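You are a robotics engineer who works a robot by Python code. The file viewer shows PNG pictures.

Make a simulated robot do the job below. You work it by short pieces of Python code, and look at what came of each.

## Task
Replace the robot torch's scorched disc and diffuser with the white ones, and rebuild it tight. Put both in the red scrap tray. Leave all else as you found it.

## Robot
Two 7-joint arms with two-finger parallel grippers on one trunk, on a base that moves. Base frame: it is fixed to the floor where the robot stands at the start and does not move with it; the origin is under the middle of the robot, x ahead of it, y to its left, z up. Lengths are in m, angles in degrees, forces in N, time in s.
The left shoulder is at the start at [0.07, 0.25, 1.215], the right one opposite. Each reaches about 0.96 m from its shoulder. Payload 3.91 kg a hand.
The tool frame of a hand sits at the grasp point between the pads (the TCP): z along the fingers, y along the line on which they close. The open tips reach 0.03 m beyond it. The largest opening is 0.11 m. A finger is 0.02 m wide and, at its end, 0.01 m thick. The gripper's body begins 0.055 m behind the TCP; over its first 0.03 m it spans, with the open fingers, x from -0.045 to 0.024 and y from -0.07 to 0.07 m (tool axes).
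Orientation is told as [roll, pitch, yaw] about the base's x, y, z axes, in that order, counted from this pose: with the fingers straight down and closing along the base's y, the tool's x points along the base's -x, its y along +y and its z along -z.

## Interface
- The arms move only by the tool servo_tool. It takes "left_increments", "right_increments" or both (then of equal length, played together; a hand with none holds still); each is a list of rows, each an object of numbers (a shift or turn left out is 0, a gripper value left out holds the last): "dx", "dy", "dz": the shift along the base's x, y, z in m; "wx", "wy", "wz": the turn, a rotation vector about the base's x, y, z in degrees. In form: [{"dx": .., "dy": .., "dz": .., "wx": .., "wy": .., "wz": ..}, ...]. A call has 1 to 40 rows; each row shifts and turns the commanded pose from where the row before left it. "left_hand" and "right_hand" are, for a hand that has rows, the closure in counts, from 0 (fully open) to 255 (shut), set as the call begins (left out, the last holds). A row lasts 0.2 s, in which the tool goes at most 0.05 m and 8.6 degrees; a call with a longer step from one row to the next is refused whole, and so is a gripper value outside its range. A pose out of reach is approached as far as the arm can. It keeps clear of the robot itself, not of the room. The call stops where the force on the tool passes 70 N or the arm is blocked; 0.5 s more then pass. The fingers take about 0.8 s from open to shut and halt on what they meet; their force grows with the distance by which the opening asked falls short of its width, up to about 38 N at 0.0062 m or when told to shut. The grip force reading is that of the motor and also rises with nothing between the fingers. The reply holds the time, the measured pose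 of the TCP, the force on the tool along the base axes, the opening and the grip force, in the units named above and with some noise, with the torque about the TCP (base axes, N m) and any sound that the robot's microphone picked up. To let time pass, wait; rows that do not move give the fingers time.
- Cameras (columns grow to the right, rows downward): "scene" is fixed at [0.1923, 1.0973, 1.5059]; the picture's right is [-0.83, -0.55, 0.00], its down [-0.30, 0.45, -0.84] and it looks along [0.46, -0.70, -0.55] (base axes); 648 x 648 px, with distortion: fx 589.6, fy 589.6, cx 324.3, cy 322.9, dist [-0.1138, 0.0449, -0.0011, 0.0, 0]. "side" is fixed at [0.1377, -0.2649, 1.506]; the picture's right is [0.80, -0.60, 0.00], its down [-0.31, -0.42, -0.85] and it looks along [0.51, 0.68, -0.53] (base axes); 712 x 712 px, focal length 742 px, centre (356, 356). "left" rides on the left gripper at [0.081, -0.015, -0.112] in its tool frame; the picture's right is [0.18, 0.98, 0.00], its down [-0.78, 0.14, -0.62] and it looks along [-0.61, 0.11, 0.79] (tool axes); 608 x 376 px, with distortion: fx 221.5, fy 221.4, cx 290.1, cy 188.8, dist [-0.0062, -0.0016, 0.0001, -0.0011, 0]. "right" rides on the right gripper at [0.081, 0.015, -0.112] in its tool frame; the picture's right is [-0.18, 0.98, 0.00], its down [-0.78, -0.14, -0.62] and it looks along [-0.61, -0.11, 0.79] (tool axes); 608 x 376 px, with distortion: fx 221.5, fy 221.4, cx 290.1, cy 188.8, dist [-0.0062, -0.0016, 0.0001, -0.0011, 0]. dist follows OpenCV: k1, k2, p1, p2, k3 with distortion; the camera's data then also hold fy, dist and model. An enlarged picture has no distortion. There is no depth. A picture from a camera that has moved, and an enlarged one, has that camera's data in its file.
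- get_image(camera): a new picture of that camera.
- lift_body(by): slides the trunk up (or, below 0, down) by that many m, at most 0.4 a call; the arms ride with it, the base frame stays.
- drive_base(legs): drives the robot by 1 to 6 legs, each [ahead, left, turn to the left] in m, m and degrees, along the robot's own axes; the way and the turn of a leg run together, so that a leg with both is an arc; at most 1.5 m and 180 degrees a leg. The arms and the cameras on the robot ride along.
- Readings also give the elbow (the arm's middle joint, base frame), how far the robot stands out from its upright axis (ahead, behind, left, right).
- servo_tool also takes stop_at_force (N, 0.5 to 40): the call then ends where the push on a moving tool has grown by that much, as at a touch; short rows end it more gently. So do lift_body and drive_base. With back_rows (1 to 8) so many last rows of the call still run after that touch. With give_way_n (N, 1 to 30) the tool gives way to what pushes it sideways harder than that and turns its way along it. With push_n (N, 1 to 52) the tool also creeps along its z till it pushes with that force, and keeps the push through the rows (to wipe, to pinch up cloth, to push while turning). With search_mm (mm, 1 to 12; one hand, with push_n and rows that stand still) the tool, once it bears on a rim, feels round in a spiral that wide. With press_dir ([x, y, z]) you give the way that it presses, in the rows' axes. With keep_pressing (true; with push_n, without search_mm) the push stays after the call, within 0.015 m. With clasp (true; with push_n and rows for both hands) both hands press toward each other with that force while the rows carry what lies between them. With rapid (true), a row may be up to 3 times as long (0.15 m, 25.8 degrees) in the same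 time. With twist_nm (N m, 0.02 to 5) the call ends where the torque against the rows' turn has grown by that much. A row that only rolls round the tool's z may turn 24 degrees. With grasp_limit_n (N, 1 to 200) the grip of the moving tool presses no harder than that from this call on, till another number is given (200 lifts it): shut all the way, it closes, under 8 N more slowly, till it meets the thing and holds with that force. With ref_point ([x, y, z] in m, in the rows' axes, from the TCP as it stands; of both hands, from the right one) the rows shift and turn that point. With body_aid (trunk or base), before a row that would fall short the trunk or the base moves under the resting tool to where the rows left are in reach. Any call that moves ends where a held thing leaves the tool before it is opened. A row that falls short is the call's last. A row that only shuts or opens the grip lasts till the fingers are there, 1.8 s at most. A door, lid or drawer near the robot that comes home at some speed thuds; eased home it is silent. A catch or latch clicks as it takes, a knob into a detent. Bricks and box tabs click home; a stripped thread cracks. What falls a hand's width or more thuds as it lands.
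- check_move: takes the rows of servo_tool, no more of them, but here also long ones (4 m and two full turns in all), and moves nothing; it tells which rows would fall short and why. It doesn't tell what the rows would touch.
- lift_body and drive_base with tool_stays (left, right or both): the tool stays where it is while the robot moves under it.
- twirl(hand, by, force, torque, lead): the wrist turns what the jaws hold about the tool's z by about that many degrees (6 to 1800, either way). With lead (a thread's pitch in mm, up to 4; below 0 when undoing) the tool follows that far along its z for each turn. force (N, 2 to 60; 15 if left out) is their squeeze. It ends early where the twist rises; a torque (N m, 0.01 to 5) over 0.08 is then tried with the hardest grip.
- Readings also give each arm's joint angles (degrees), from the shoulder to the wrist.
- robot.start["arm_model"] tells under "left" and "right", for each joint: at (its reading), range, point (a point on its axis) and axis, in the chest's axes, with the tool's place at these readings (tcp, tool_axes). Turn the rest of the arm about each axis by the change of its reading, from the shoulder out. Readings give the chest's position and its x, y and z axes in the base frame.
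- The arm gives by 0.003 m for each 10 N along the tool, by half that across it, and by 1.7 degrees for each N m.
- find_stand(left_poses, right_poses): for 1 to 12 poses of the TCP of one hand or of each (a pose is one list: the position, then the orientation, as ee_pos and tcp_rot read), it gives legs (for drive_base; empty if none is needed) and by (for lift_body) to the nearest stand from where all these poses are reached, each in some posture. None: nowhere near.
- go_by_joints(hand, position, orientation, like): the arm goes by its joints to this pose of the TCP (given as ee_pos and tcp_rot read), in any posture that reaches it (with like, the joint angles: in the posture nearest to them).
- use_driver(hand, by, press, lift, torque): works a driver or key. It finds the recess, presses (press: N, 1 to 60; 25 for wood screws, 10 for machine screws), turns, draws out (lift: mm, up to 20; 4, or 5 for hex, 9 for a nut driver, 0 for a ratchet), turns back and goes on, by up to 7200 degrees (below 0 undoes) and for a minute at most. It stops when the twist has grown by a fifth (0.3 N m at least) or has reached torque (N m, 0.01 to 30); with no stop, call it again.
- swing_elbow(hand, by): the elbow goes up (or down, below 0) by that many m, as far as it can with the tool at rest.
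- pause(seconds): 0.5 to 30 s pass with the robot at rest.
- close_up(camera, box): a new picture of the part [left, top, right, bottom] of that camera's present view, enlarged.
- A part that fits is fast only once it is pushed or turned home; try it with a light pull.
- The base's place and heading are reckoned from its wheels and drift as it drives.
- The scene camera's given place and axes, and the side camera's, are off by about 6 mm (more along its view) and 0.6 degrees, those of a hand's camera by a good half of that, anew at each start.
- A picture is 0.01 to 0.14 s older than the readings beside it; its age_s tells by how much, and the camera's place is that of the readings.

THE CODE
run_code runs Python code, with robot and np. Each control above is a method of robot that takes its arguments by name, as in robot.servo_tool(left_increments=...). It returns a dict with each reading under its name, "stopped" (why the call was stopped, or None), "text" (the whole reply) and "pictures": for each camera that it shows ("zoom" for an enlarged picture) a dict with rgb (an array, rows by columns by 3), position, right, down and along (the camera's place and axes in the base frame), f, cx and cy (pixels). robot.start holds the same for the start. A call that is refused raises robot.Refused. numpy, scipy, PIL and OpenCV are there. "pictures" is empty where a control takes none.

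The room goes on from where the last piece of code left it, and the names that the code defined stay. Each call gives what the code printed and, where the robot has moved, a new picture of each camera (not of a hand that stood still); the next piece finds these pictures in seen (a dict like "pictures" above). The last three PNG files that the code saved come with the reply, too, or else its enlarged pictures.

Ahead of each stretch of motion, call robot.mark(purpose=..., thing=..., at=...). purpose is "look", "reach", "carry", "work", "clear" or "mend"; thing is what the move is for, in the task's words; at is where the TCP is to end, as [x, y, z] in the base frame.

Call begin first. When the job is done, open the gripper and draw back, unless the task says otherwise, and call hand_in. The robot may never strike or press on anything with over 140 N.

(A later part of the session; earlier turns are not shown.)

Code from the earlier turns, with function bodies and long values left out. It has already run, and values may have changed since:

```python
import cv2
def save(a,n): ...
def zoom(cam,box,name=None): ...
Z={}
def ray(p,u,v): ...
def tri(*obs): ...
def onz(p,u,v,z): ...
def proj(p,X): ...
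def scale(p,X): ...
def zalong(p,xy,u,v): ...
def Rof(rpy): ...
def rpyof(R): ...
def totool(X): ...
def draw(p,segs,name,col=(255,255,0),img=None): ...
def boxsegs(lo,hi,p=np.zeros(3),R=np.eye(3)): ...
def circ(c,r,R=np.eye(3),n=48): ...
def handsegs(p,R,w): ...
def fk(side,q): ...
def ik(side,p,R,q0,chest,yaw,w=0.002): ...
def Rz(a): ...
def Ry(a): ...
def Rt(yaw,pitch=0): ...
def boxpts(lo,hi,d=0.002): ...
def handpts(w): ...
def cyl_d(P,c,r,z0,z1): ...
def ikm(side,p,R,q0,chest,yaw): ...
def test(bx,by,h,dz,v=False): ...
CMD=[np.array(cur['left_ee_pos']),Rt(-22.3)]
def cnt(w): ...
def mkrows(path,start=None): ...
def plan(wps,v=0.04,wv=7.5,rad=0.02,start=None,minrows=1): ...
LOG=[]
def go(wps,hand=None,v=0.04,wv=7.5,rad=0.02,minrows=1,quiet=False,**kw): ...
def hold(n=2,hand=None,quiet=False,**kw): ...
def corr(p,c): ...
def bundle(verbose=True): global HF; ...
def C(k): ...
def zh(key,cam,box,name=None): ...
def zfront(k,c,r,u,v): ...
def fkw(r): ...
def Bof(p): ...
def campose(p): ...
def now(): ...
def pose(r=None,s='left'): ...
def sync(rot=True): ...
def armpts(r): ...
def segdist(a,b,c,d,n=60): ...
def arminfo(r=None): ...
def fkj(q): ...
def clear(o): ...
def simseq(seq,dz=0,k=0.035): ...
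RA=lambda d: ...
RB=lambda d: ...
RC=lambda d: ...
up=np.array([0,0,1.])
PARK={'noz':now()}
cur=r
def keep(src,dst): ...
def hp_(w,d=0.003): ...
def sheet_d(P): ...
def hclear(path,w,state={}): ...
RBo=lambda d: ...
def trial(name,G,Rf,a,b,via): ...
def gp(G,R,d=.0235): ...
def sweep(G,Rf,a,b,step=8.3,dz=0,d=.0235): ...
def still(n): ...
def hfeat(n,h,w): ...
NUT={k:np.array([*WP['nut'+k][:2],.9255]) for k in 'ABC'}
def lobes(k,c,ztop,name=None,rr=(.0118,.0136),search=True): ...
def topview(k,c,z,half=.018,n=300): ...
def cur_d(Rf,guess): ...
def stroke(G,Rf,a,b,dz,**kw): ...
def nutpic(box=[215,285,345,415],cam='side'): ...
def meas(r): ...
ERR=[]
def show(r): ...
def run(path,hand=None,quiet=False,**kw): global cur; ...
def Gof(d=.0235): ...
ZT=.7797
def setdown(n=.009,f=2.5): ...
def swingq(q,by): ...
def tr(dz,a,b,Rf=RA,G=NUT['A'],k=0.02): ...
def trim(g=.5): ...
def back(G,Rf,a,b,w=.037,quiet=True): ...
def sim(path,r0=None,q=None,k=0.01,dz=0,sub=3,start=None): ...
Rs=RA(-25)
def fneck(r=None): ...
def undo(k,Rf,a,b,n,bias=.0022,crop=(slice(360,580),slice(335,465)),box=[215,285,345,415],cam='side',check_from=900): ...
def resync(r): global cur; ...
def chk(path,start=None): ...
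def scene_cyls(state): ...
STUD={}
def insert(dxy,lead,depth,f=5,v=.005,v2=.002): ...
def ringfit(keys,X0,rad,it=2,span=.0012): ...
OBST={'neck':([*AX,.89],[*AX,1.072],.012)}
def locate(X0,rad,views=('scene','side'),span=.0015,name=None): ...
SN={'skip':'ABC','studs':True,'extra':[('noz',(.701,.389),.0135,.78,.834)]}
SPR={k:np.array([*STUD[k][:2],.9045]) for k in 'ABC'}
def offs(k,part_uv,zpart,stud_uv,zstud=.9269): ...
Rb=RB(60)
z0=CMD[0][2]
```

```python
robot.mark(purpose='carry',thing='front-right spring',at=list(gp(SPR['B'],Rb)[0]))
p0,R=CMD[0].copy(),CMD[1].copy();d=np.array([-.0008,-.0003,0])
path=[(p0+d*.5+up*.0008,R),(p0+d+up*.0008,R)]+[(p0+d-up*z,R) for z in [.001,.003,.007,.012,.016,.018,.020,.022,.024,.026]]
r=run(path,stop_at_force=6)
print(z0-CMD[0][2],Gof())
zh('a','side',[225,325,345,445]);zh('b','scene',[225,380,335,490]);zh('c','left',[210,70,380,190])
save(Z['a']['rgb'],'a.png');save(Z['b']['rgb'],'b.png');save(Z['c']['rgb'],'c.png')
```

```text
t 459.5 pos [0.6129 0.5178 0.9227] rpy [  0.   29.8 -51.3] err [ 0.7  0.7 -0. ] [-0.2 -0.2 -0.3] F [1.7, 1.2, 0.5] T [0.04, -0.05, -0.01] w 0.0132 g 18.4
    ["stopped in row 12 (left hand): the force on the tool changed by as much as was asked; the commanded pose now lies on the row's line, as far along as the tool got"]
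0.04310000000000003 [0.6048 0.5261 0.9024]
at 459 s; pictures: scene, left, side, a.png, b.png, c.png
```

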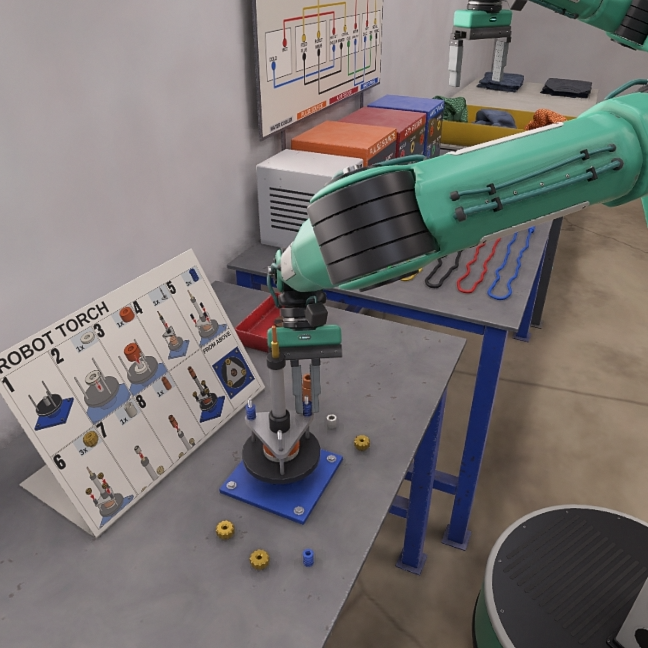

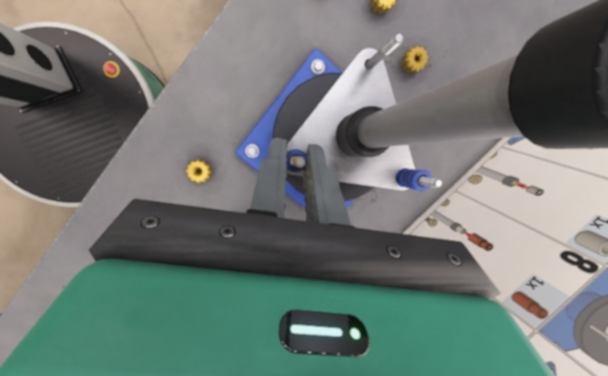

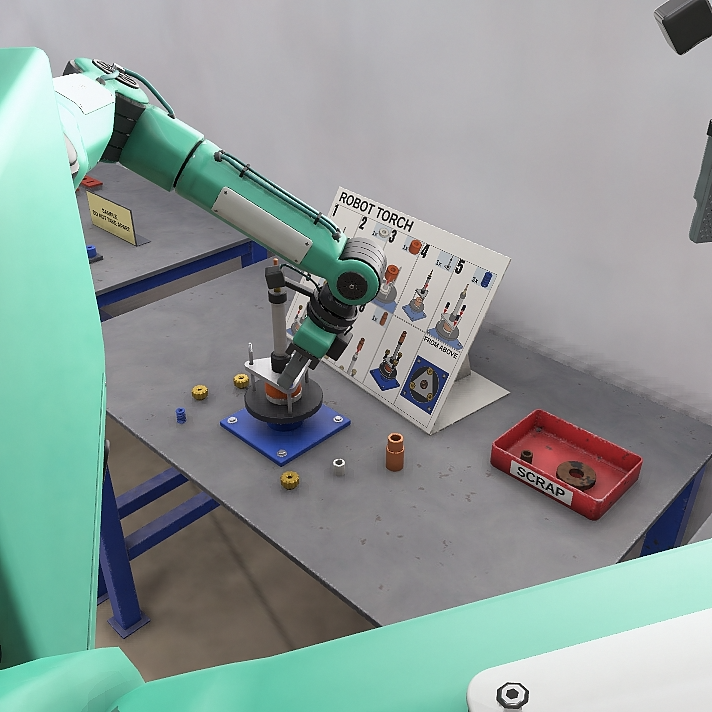

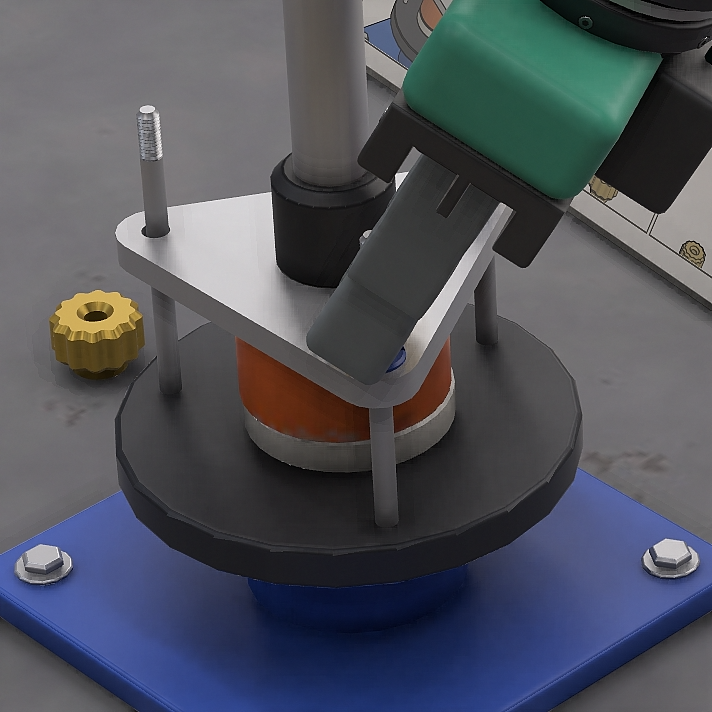

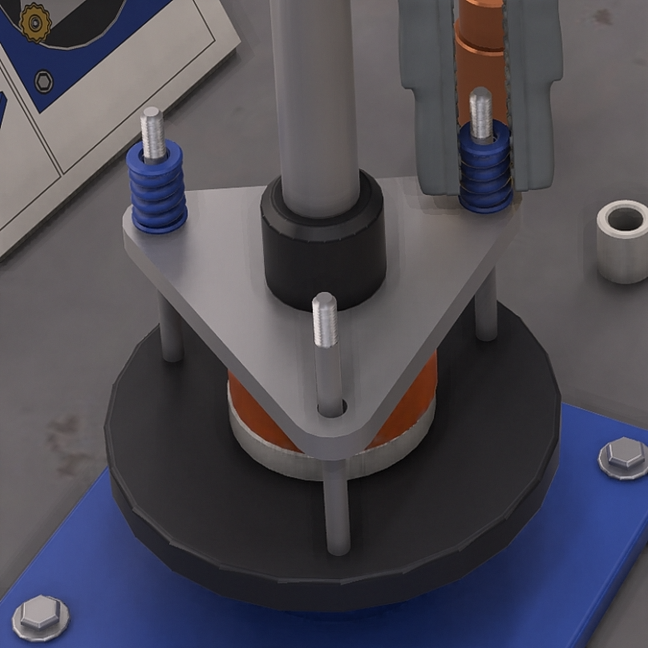

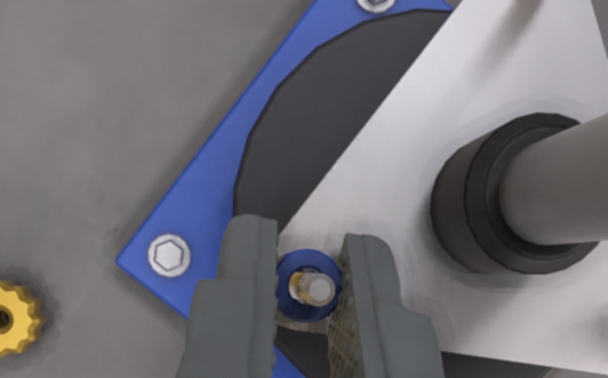

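```python
XA=locate(np.array([.4949,.6848,.8015]),[.0068,.004],name='a.png');print(XA)
print(OBST,SN)
arminfo()
```

```text
[0.4949 0.6847 0.8019]
{'neck': ([np.float64(0.6243), np.float64(0.573), 0.89], [np.float64(0.6243), np.float64(0.573), 1.072], 0.012)} {'skip': 'ABC', 'studs': True, 'extra': [('noz', (0.701, 0.389), 0.0135, 0.78, 0.834)]}
q [51.9, 81.8, -85.7, 100.8, 73.7, -87.9, -5.4] elbow [0.4325, 0.6497, 1.2908] chest z 1.3351 forearm-neck 0.105
at 459 s; pictures: a.png
```

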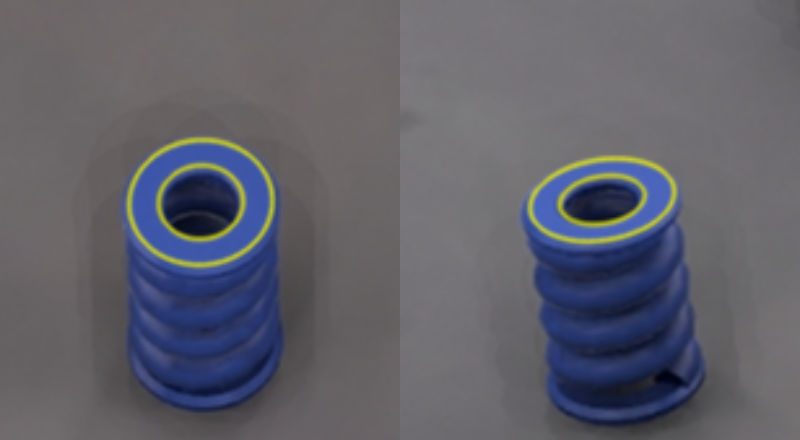

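```python
GA=np.array([XA[0],XA[1],ZT+.0145])
G0=Gof()
out=Rb@[0,0,-1]
wps=[gp(G0+up*.035+[0.004,-.006,0],Rb),gp([.555,.50,.965],Rt(-55,22)),gp([.50,.58,.94],Rt(-66,-5)),gp(GA+up*.075+[0,-.005,0],Rt(-74,-26)),gp(GA+up*.03,Rs)]
path=plan(wps,v=.04,wv=7.5,rad=.025)
print(len(path),hclear(path,.032,SN));o=sim(path+plan([gp(GA,Rs)],start=path[-1]));print(clear(o))
for q,P,e in o[::2]: print(np.round(q),np.round(P[3],2),round(e*1000,1))
chk(path+plan([gp(GA,Rs)],start=path[-1]))
# earlier log entries near spring A
for i,(p,R,r) in enumerate(LOG):
    G=p+R@[0,0,.0235]
    if np.linalg.norm(G[:2]-GA[:2])<.02 or (np.linalg.norm(G[:2]-STUD['A'][:2])<.02 and G[2]<.92) or i>len(LOG)-14: print(i,r['t'],np.round(G,4),np.round(rpyof(R)),r['left_joint angles'],r['left_gripper_width'],r['left_contact_force'],np.round(ERR[i-len(LOG)][0]*1000,1))
```

```text
13 (0.0043, 'fing', 'studB', 0.5)
((np.float64(0.052), 'fore', 'neck', 0), 'margin 1', 'err 38.5', 'end q', array([  84,  106, -145,   80,  156,  -43, -130]), array([0.28, 0.71, 1.33]))
[ 53.  82. -84. 101.  75. -90.  -6.] [0.43 0.65 1.29] 0.1
[ 52.  91. -83. 115.  75. -86.  -4.] [0.39 0.67 1.33] 0.1
[ 49. 103. -87. 121.  75. -65. -14.] [0.33 0.69 1.38] 0.1
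[ 48. 113. -95. 119.  84. -42. -35.] [0.28 0.7  1.42] 0.1
[  57.  113. -110.  105.  115.  -32.  -78.] [0.26 0.7  1.41] 0.1
[  81.  112. -134.   86.  141.  -43. -116.] [0.24 0.71 1.34] 0.1
[  85.  106. -145.   79.  156.  -44. -130.] [0.28 0.71 1.33] 10.6
[  84.  106. -145.   80.  156.  -43. -130.] [0.28 0.71 1.33] 38.5
every row is in reach
75 231.8 [0.5922 0.6121 0.9045] [  0. -30. -76.] [118.1, 118.3, -137.6, 88.4, 109.3, -63.6, -89.4] 0.0337 [-0.6, -0.3, 0.6] [ 0.9 -0.4  0.4]
76 233.7 [0.5922 0.6121 0.9045] [  0. -30. -76.] [117.9, 118.2, -137.5, 88.6, 109.3, -63.5, -89.2] 0.0136 [0.8, 0.4, -0.1] [ 0.6 -0.5  0.4]
78 237.1 [0.495  0.685  0.7992] [  0. -30. -76.] [126.3, 130.2, -144.8, 74.7, 105.3, -66.9, -108.5] 0.0136 [0.3, 0.5, -1.1] [-0.1 -0.4  0.9]
79 238.5 [0.495  0.685  0.7944] [  0. -30. -76.] [127.3, 130.1, -145.8, 73.7, 105.2, -66.7, -108.9] 0.0136 [-0.7, -0.3, 1.2] [-0.5 -0.6 -0. ]
136 424.8 [0.624  0.5733 1.0585] [  0.   0. -22.] [71.5, 107.1, -86.0, 109.4, 90.6, -74.9, 2.3] 0.0263 [-0.3, 0.9, -4.6] [ 0.9  0.5 -1.6]
137 429.0 [0.6227 0.5737 1.0058] [  0.   0. -22.] [68.0, 104.9, -90.8, 107.7, 88.6, -67.1, 3.0] 0.0263 [0.1, 0.6, -5.5] [ 1.2  1.3 -0. ]
138 433.8 [0.6236 0.3455 0.7942] [  0.  30. -46.] [53.6, 55.3, -92.5, 87.1, 75.5, -86.2, 12.8] 0.0359 [-0.3, 0.4, -0.5] [-0.5 -0.3  0.1]
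139 435.8 [0.6236 0.3455 0.7942] [  0.  30. -46.] [53.5, 55.3, -92.5, 86.9, 75.6, -86.3, 12.6] 0.0133 [0.8, -0.7, 0.0] [-0.1  0.7  0.1]
140 439.3 [0.6735 0.5811 0.9465] [  0.  30. -31.] [61.9, 80.1, -87.2, 81.3, 85.1, -94.3, -6.5] 0.0133 [0.2, -0.3, 0.1] [0.3 0.3 0.3]
141 441.5 [0.6734 0.5811 0.9262] [  0.  30. -31.] [60.1, 78.8, -87.5, 79.8, 85.0, -92.1, -6.6] 0.0133 [0.8, -1.6, 1.8] [-0.7 -0.3 -0. ]
142 442.6 [0.6734 0.5811 0.9261] [  0.  30. -31.] [59.9, 78.7, -87.4, 79.7, 85.0, -92.2, -6.6] 0.0133 [0.3, 0.7, 1.8] [-0.4 -0.3 -0. ]
143 445.7 [0.6732 0.582  0.9051] [  0.  30. -31.] [57.8, 77.1, -87.6, 77.5, 85.0, -89.7, -7.1] 0.0133 [0.0, -0.2, 2.5] [-0.3  0.2  0. ]
144 450.1 [0.5606 0.3861 0.7942] [  0.  30. -51.] [48.6, 62.6, -93.2, 98.9, 69.4, -83.7, 14.2] 0.0322 [0.7, -0.7, -0.5] [-1.7 -1.  -1.2]
145 451.2 [0.5606 0.3861 0.7942] [  0.  30. -51.] [48.7, 62.6, -93.1, 98.7, 69.3, -83.8, 14.1] 0.0138 [1.2, -0.7, 0.0] [ 0.1  0.3 -0.9]
146 454.3 [0.606  0.5264 0.9455] [  0.  30. -51.] [55.5, 84.6, -84.5, 104.0, 75.5, -92.4, -6.2] 0.0132 [0.0, 0.1, 0.2] [ 0.9  0.1 -1.6]
147 456.3 [0.6056 0.5264 0.9258] [  0.  30. -51.] [53.9, 83.3, -85.0, 102.5, 74.7, -90.4, -5.8] 0.0132 [0.0, -0.3, 0.0] [1.8 0.6 0. ]
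148 459.5 [0.6048 0.5261 0.9024] [  0.  30. -51.] [51.9, 81.8, -85.7, 100.8, 73.7, -87.9, -5.4] 0.0132 [1.7, 1.2, 0.5] [ 0.7  0.7 -0. ]
at 459 s; pictures: scene, side
```

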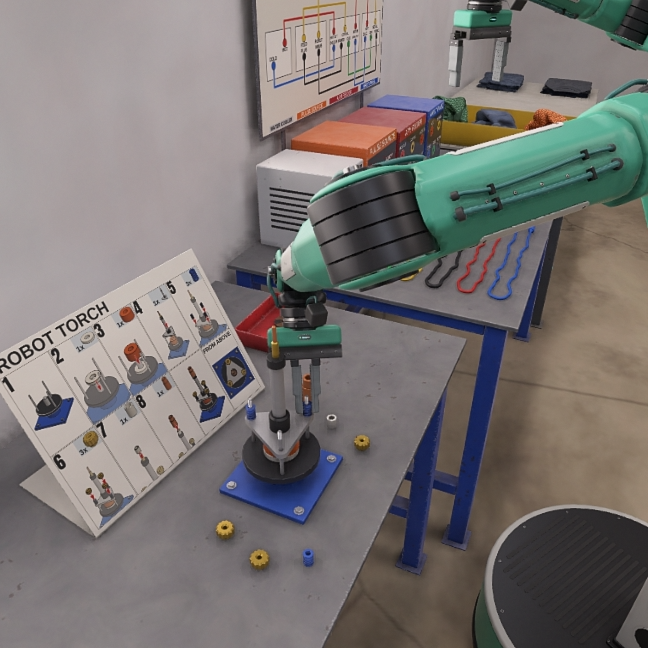

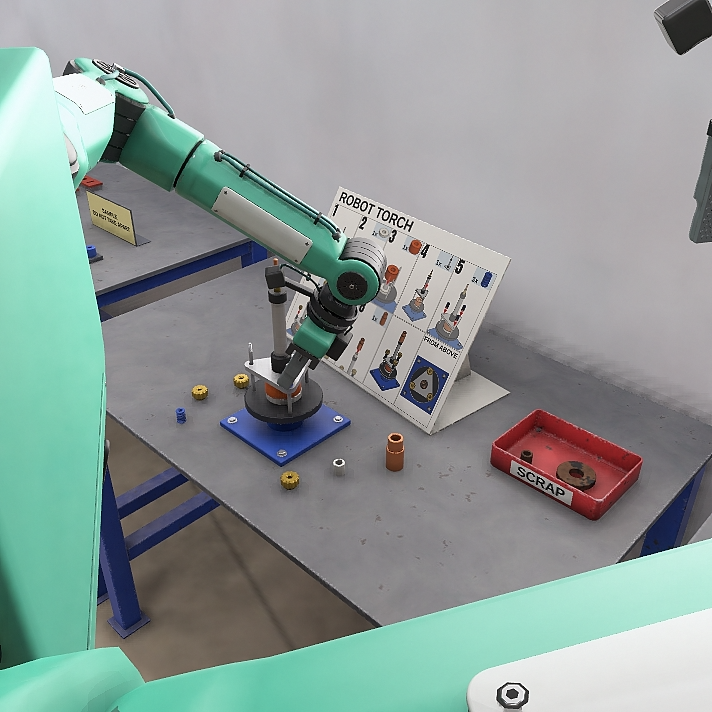

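```python
robot.mark(purpose='clear',thing='front-right spring',at=list(wps[0][0]))
hold(2,hand=cnt(.034),quiet=True);print(cur['left_gripper_width'])
robot.mark(purpose='reach',thing='front-left spring',at=list(gp(GA,Rs)[0]))
wps=[gp(G0+up*.038+[0.003,-.004,0],Rb),gp([.555,.50,.965],Rt(-55,22)),gp([.50,.58,.94],Rt(-66,-5)),gp(GA+up*.085+[0,-.005,0],Rt(-74,-26)),gp(GA+up*.035,Rs),gp(GA+up*.001,Rs)]
path=plan(wps,v=.035,wv=6.5,rad=.02);print(len(path),hclear(path,.032,SN));chk(path)
r=run(path);arminfo()
zh('a','side',[140,375,220,455]);zh('b','scene',[268,517,348,597]);zh('c','left',[240,110,360,210])
save(np.hstack([cv2.resize(Z['a']['rgb'],(500,500)),cv2.resize(Z['b']['rgb'],(500,500))]),'a.png');save(Z['c']['rgb'],'c.png')
```

```text
0.0344
15 (0.007, 'fing', 'studB', 0.5)
every row is in reach
t 464.5 pos [0.4923 0.6961 0.8168] rpy [ -0.  -30.2 -75.9] err [0.2 0.  1.2] [-0.2 -0.   0.1] F [0.4, 0.0, 0.9] T [0.01, 0.02, 0.02] w 0.0344 g 0.0
q [126.8, 129.9, -146.2, 73.7, 106.1, -66.0, -109.2] elbow [0.1708, 0.6738, 1.1755] chest z 1.3343 forearm-neck 0.266
at 465 s; pictures: scene, left, side, a.png, c.png
```

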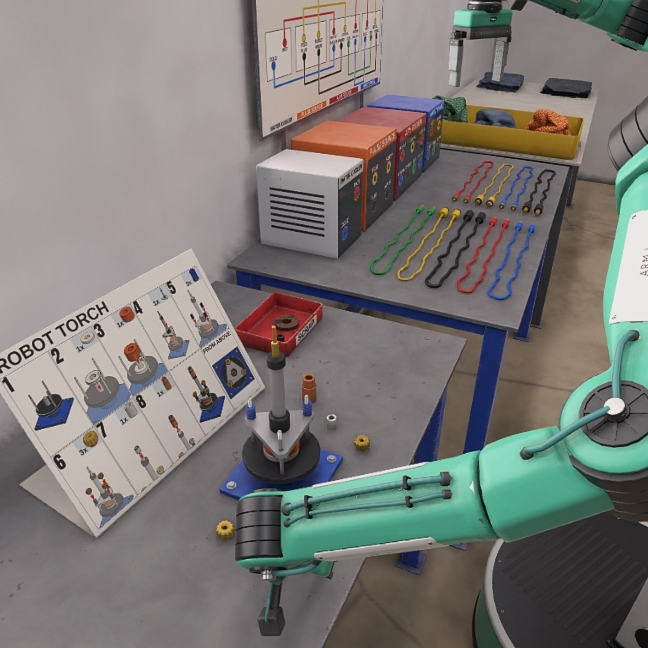

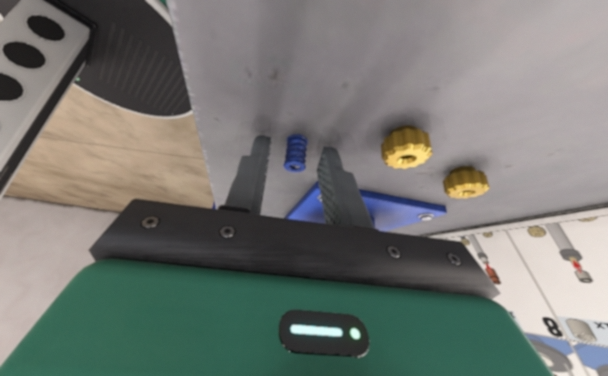

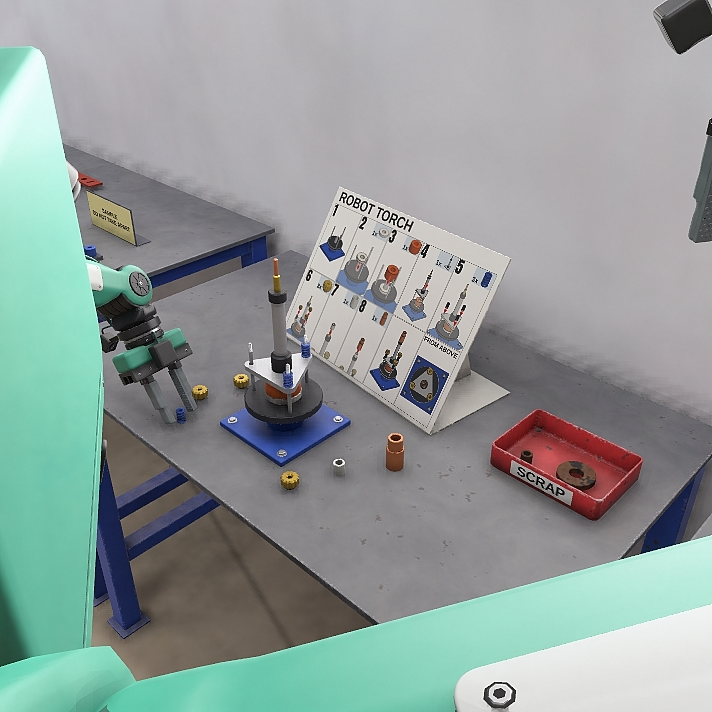

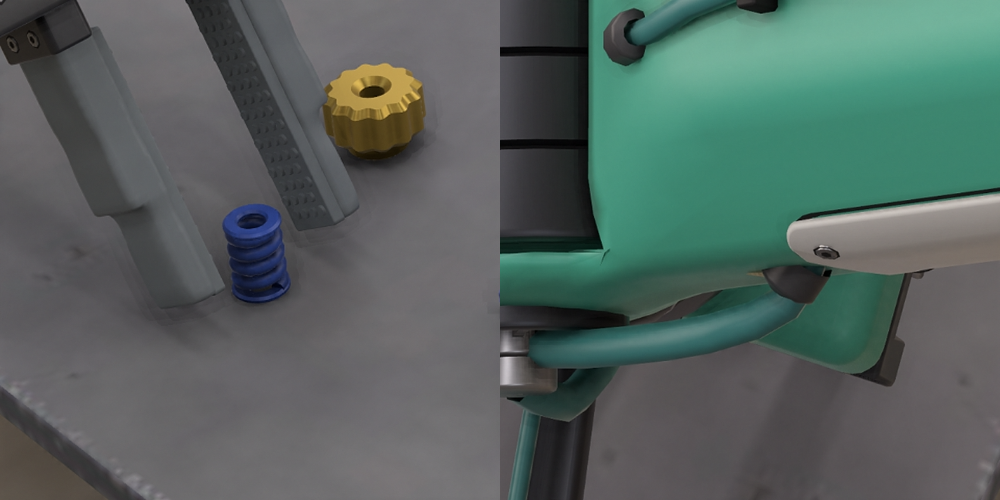

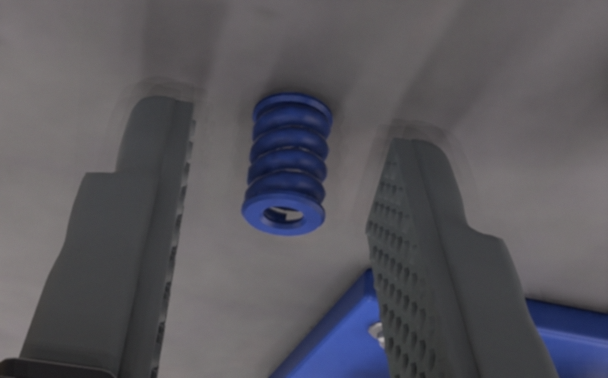

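```python
r=hold(4,hand=255,grasp_limit_n=18)
if r['left_finger_force']<12: r=hold(2)
assert r['left_finger_force']>12 and .011<r['left_gripper_width']<.016
GH=np.array([*STUD['A'][:2],.9475])
robot.mark(purpose='carry',thing='front-left spring',at=list(gp(SPR['A'],Rs)[0]))
path=plan([gp(GA+up*.07+[.005,-.005,0],Rs),gp([.54,.652,.955],Rs),gp(GH+up*.010,Rs),gp(GH,Rs)],v=.035,rad=.025)
print(len(path),hclear(path,.014,SN));chk(path)
r=run(path);arminfo()
zh('a','side',[225,315,285,375]);zh('b','scene',[250,400,320,470]);zh('c','left',[270,125,326,181])
save(Z['a']['rgb'],'a.png');save(Z['b']['rgb'],'b.png');save(Z['c']['rgb'],'c.png')
```

```text
t 466.5 pos [0.4929 0.6963 0.8162] rpy [ -0.2 -30.1 -75.9] err [0.9 0.2 0.7] [-0.1  0.1  0. ] F [-1.2, 0.1, 0.2] T [0.0, 0.0, 0.0] w 0.014 g 17.8
9 (0.0115, 'fing', 'studA', 8.0)
every row is in reach
t 468.7 pos [0.5906 0.6255 0.968 ] rpy [ -0.2 -30.  -75.8] err [1.2 2.  0.2] [-0.1  0.2  0.1] F [-0.3, -0.9, -0.3] T [0.02, 0.01, 0.01] w 0.014 g 18.0
q [114.6, 119.4, -129.4, 91.6, 108.6, -68.0, -86.1] elbow [0.2123, 0.6993, 1.2465] chest z 1.3343 forearm-neck 0.168
at 469 s; pictures: scene, left, side, a.png, b.png, c.png
```

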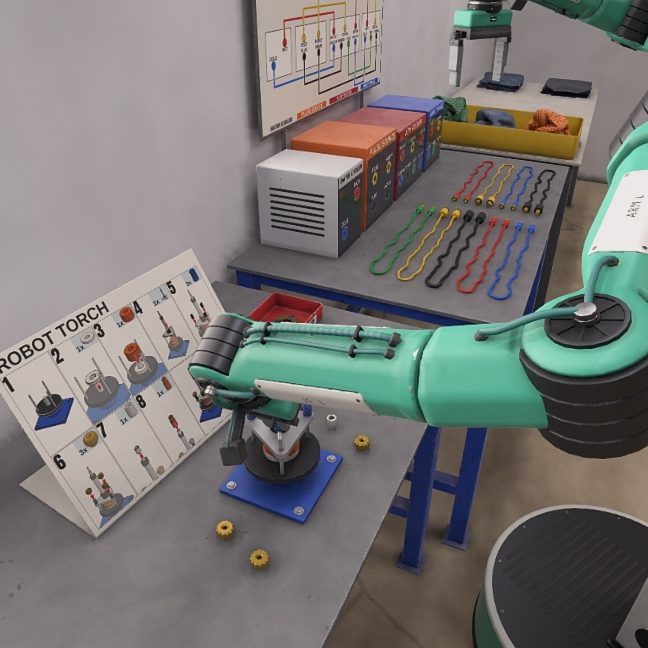

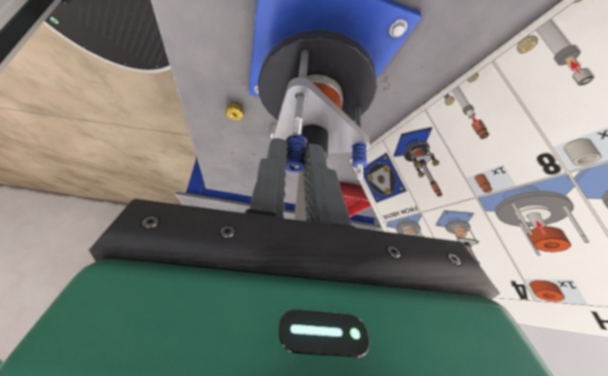

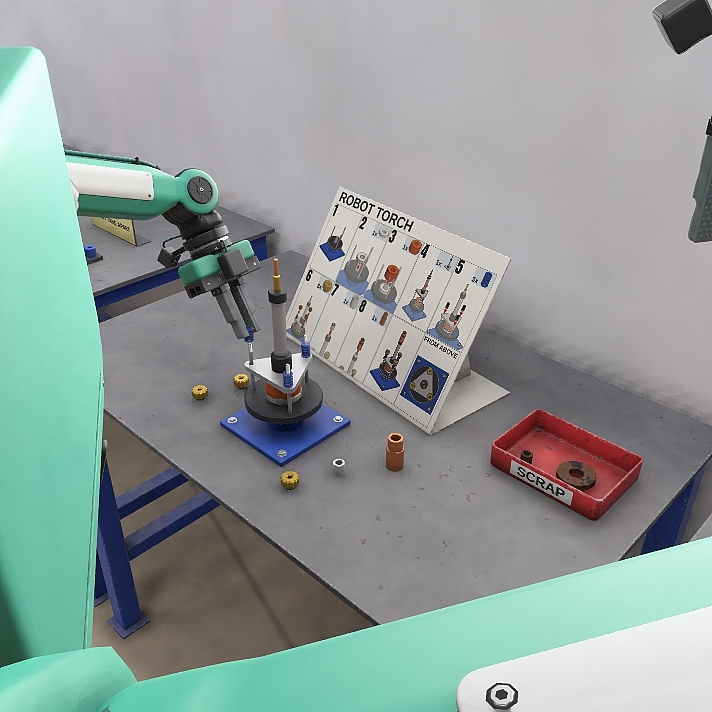

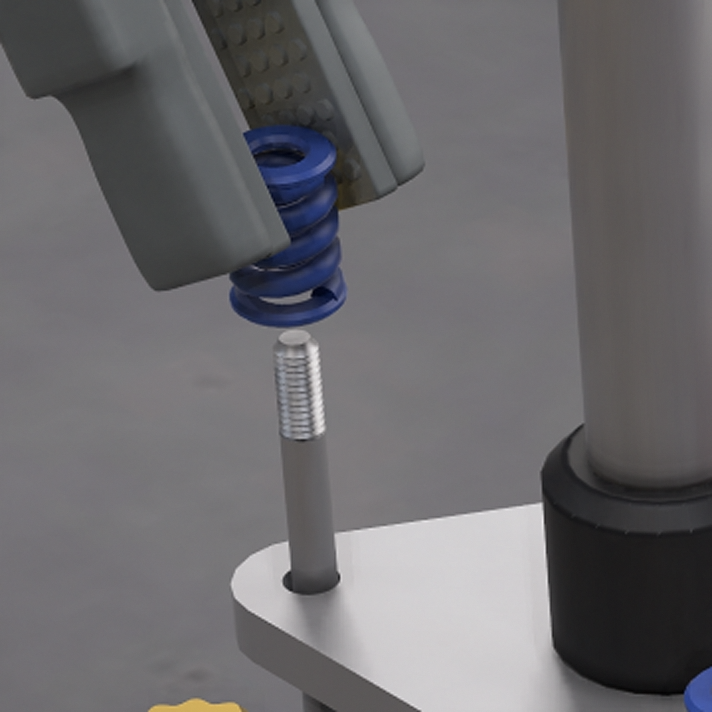

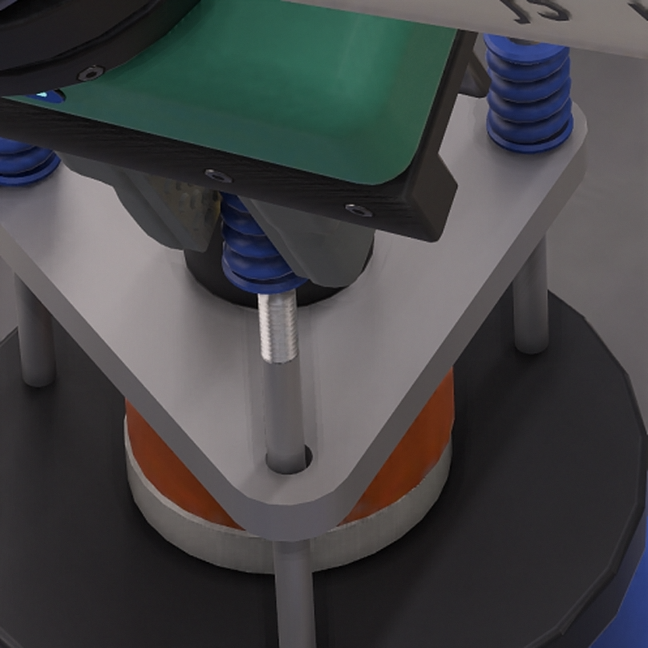

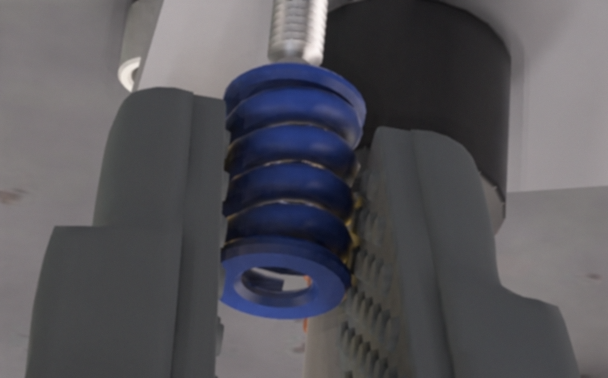

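```python
def studoff(key,part_uv,s0,s1,X):
    """lateral offset (mm) of a part's image point from the stud's image line, and the horizontal direction it measures"""
    p=C(key);s0=np.array(s0,float);s1=np.array(s1,float);t=(s1-s0)/np.linalg.norm(s1-s0);n=np.array([t[1],-t[0]])
    d=(np.array(part_uv,float)-s0)@n
    J=np.array([(proj(p,X+e)[0]-proj(p,X)[0])@n for e in np.eye(3)[:2]*.001])
    return J,d
Xs=STUD['A']
ims=[]
for k in 'abc':
    im=draw(C(k),[circ(Xs,.0028),circ(Xs-up*.0124,.003),circ(Xs+up*.004,.00725),circ(Xs+up*.026,.00725)],None);ims.append(im)
save(ims[0],'a.png');save(ims[1],'b.png');save(cv2.resize(ims[2],None,fx=1.5,fy=1.5),'c.png')
for k,pu,s0,s1 in [('a',(288.5,296),(295.5,345),(313,580)),('b',(268.5,262),(276.5,295),(287,462)),('c',(295,105),(298.5,10),(296,55))]:
    print(k,studoff(k,pu,s0,s1,Xs))
```

```text
a (array([ 6.9145, -3.6683]), np.float64(-3.341810642157335))
b (array([-4.9184, -4.1323]), np.float64(-5.9134727435079375))
c (array([8.6544, 3.5866]), np.float64(1.7750406279207327))
at 469 s; pictures: a.png, b.png, c.png
```

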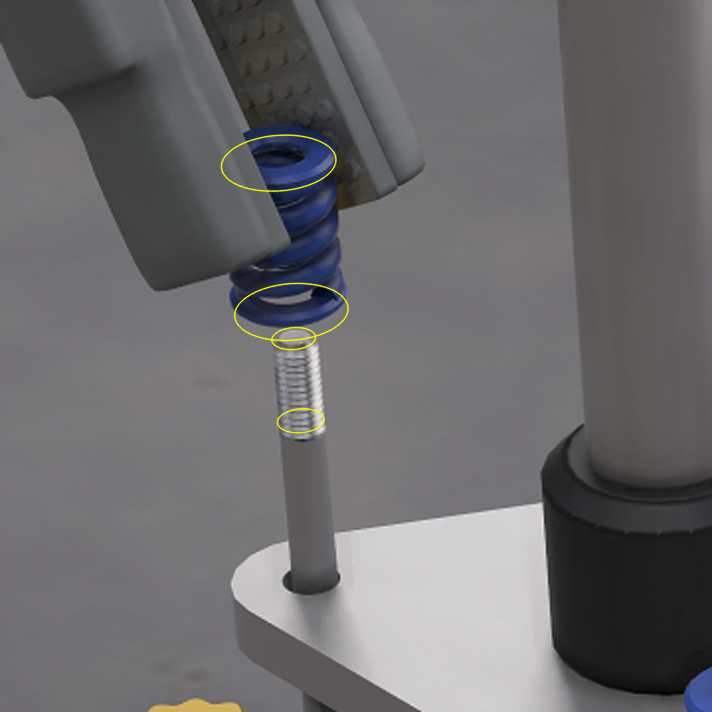

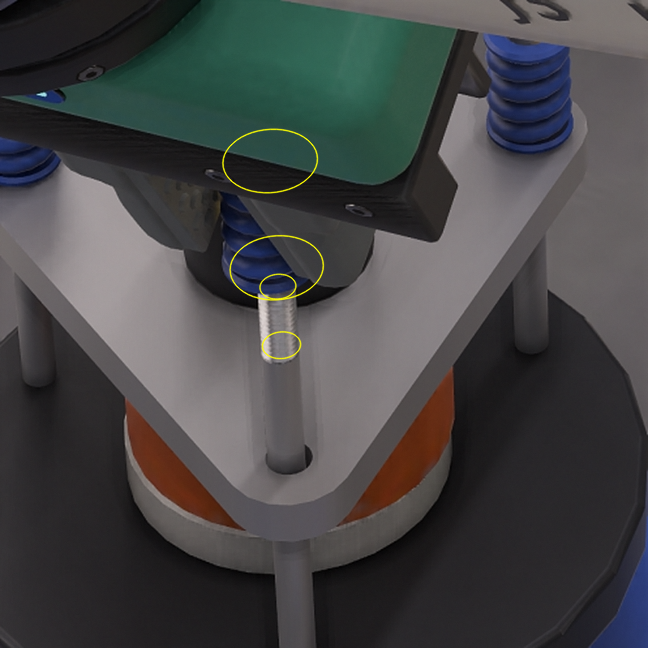

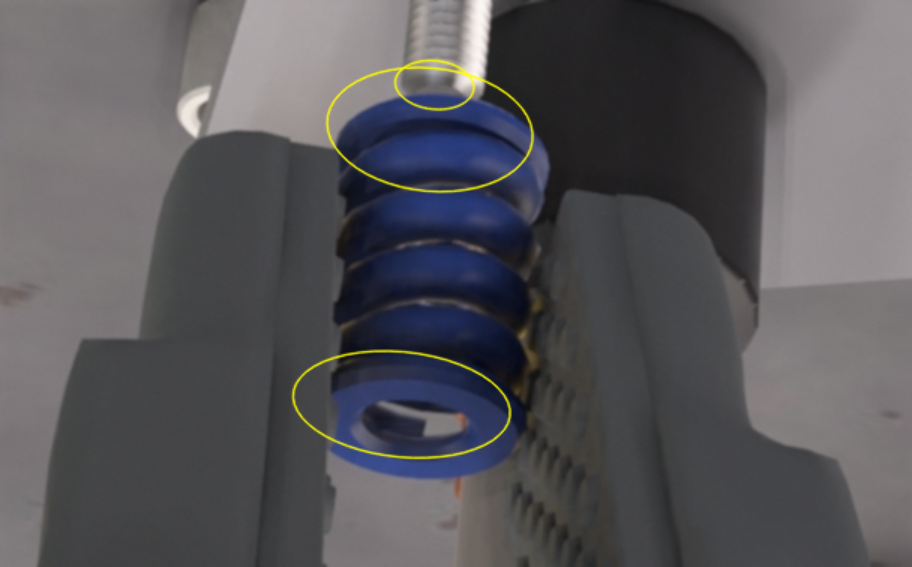

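```python
z0=CMD[0][2]
r=insert([-.0001,-.0011],.004,.042,f=6)
print(z0-CMD[0][2],Gof())
zh('a','side',[225,315,285,375]);zh('b','scene',[250,400,320,470]);zh('c','left',[270,125,326,181])
save(Z['a']['rgb'],'a.png');save(Z['b']['rgb'],'b.png');save(Z['c']['rgb'],'c.png')
```

```text
t 470.6 pos [0.5913 0.6231 0.9485] rpy [ -0.2 -30.1 -75.8] err [2.1 0.7 0. ] [-0.1  0.1  0.1] F [0.1, 0.3, 0.8] T [0.03, 0.04, -0.02] w 0.0137 g 18.1
    ["stopped in row 7 (left hand): the force on the tool changed by as much as was asked; the commanded pose now lies on the row's line, as far along as the tool got"]
0.01937500000000003 [0.5921 0.611  0.9281]
at 471 s; pictures: scene, left, side, a.png, b.png, c.png
```

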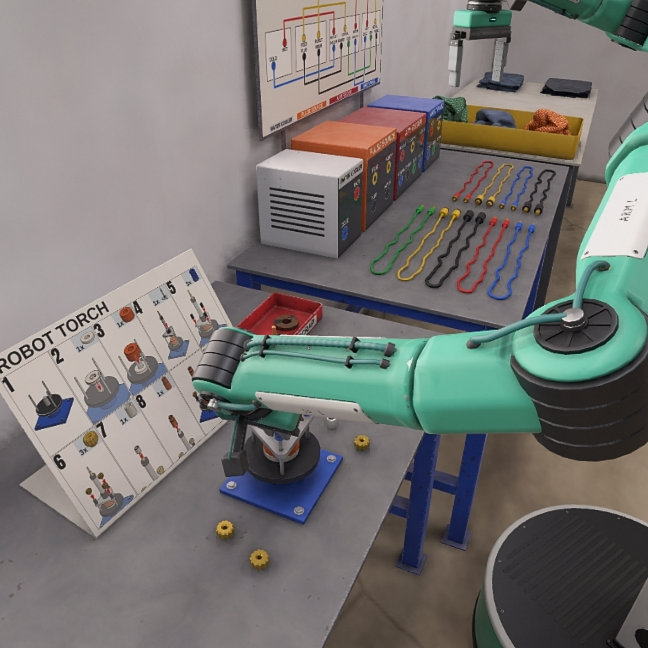

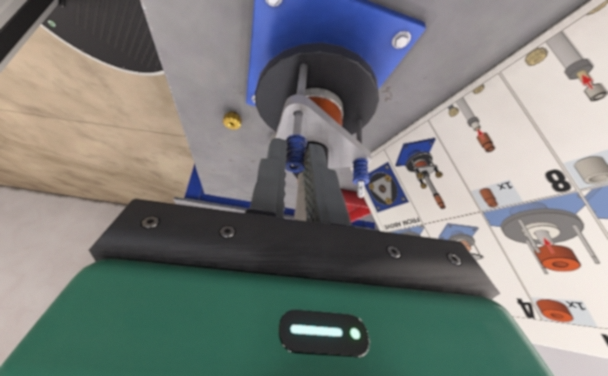

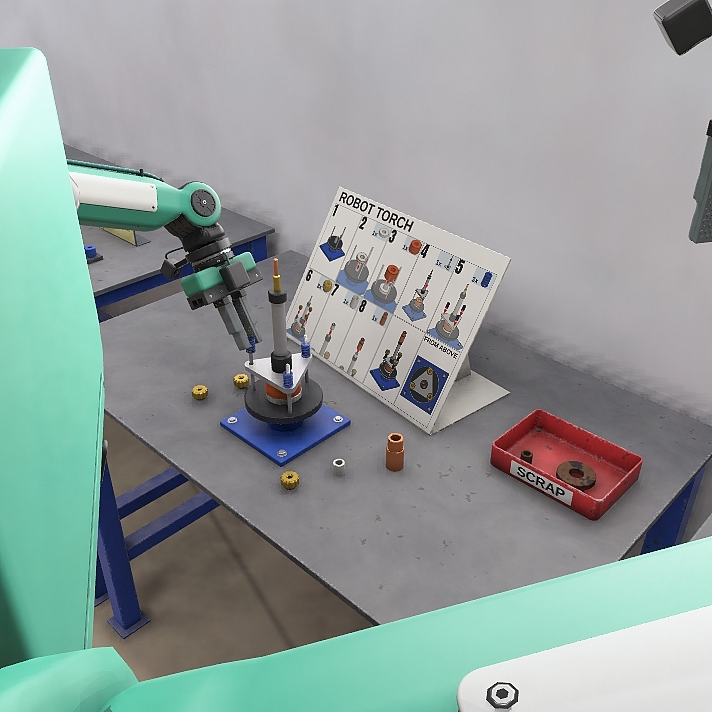

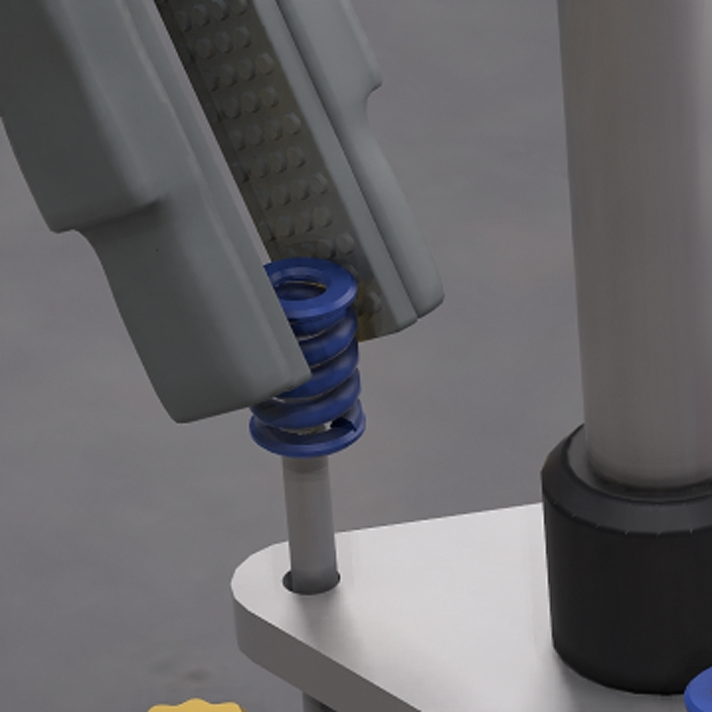

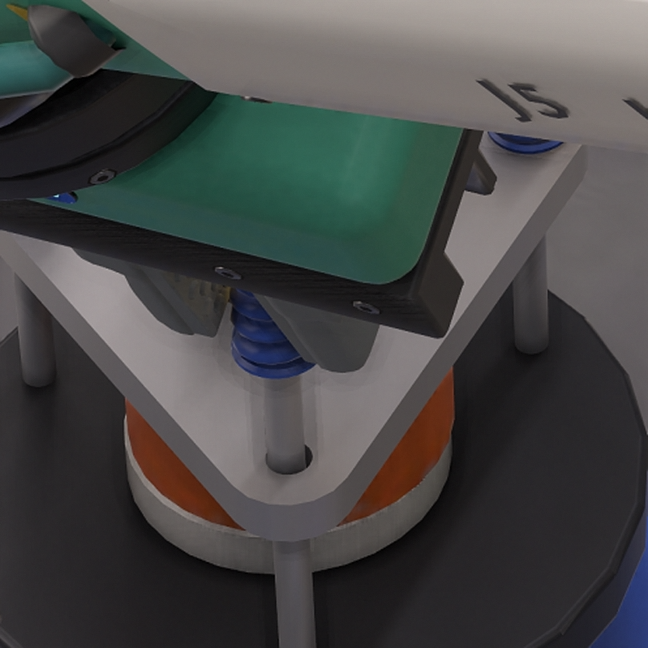

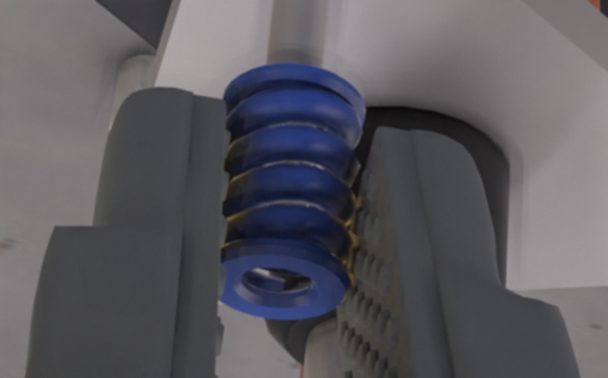

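```python
p0,R=CMD[0].copy(),CMD[1].copy();d=np.array([-.0007,-.0002,0])
path=[(p0+d*.5+up*.0008,R),(p0+d+up*.0008,R)]+[(p0+d-up*z,R) for z in [.001,.003,.007,.012,.016,.018,.020,.022,.024,.026]]
r=run(path,stop_at_force=6)
print(z0-CMD[0][2],Gof())
zh('a','side',[225,325,285,385]);zh('c','left',[270,125,326,181])
save(Z['a']['rgb'],'a.png');save(Z['c']['rgb'],'c.png')
```

```text
t 472.2 pos [0.591  0.6229 0.9485] rpy [ -0.2 -30.  -75.8] err [1.8 0.5 0.1] [-0.1  0.1  0.1] F [-0.5, 0.4, 0.6] T [0.05, -0.02, 0.0] w 0.0137 g 18.0
    ["stopped in row 5 (left hand): the force on the tool changed by as much as was asked; the commanded pose now lies on the row's line, as far along as the tool got"]
0.01937500000000003 [0.5921 0.611  0.9281]
at 472 s; pictures: scene, side, a.png, c.png
```

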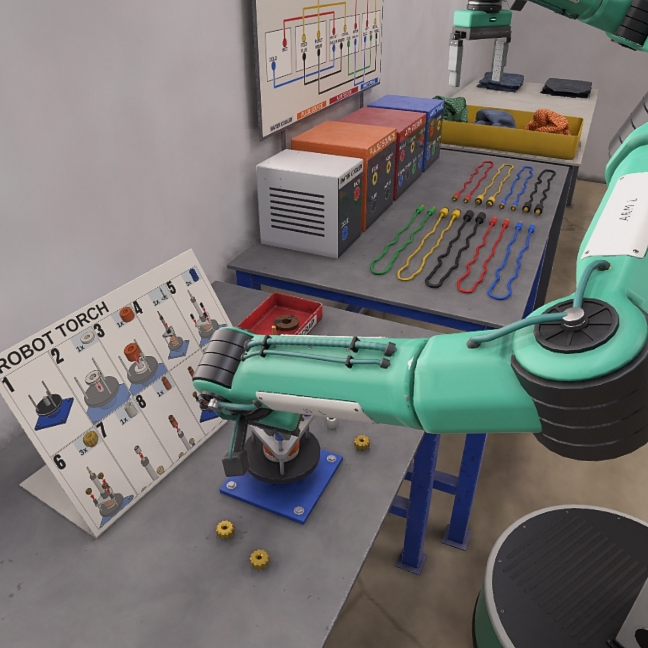

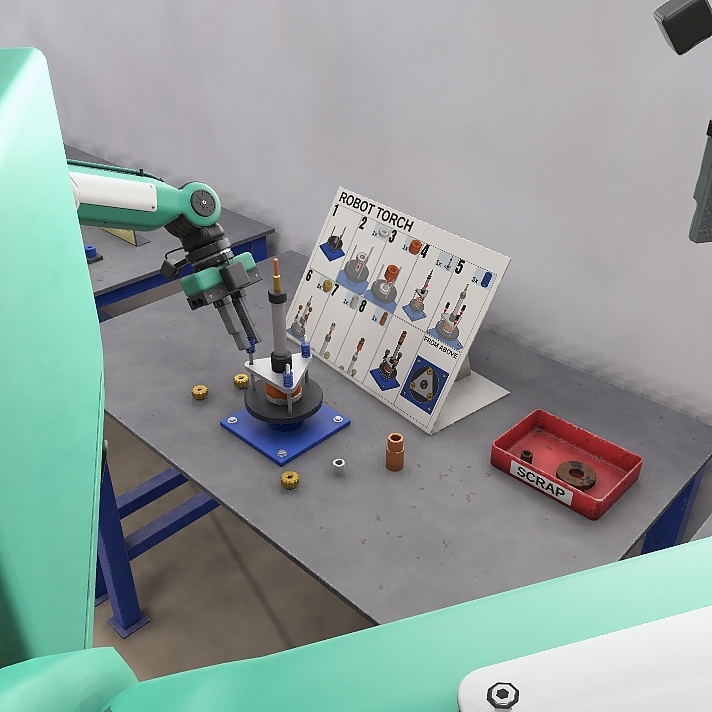

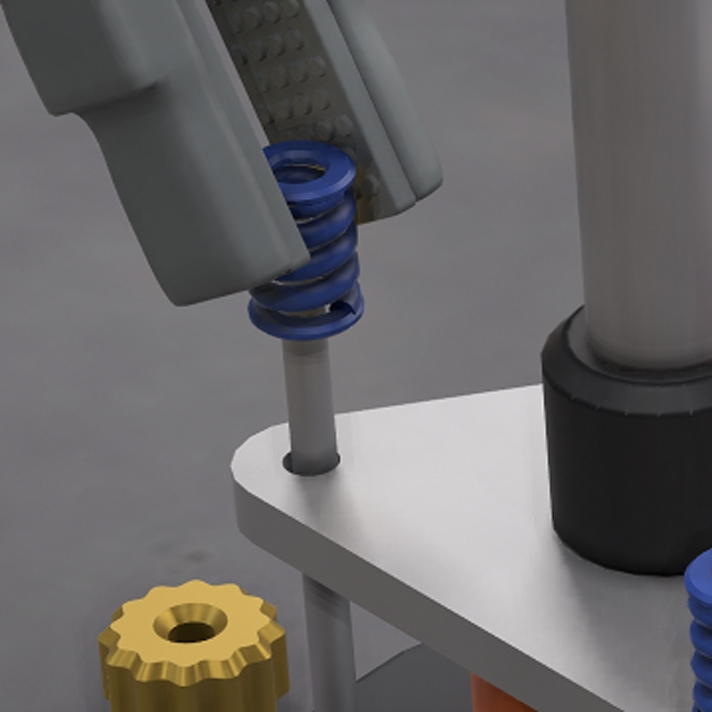

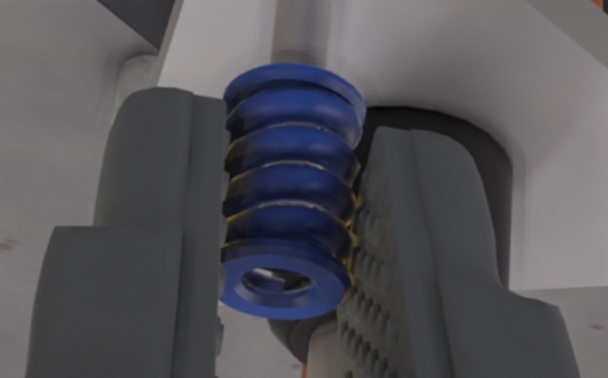

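```python
CMD[0]=p0+d
zh('a','side',[236,336,268,368]);zh('b','scene',[265,424,297,456]);zh('c','left',[280,120,316,156])
def grid(im,step=50):
    im=np.ascontiguousarray(im.copy())
    for x in range(0,im.shape[1],step): cv2.line(im,(x,0),(x,12),(255,255,0),1);cv2.putText(im,str(x),(x+2,24),0,.4,(255,255,0),1)
    for y in range(0,im.shape[0],step): cv2.line(im,(0,y),(12,y),(255,255,0),1);cv2.putText(im,str(y),(14,y+4),0,.4,(255,255,0),1)
    return im
for k in 'abc': save(grid(Z[k]['rgb']),k+'.png')
```

```text
at 472 s; pictures: a.png, b.png, c.png
```

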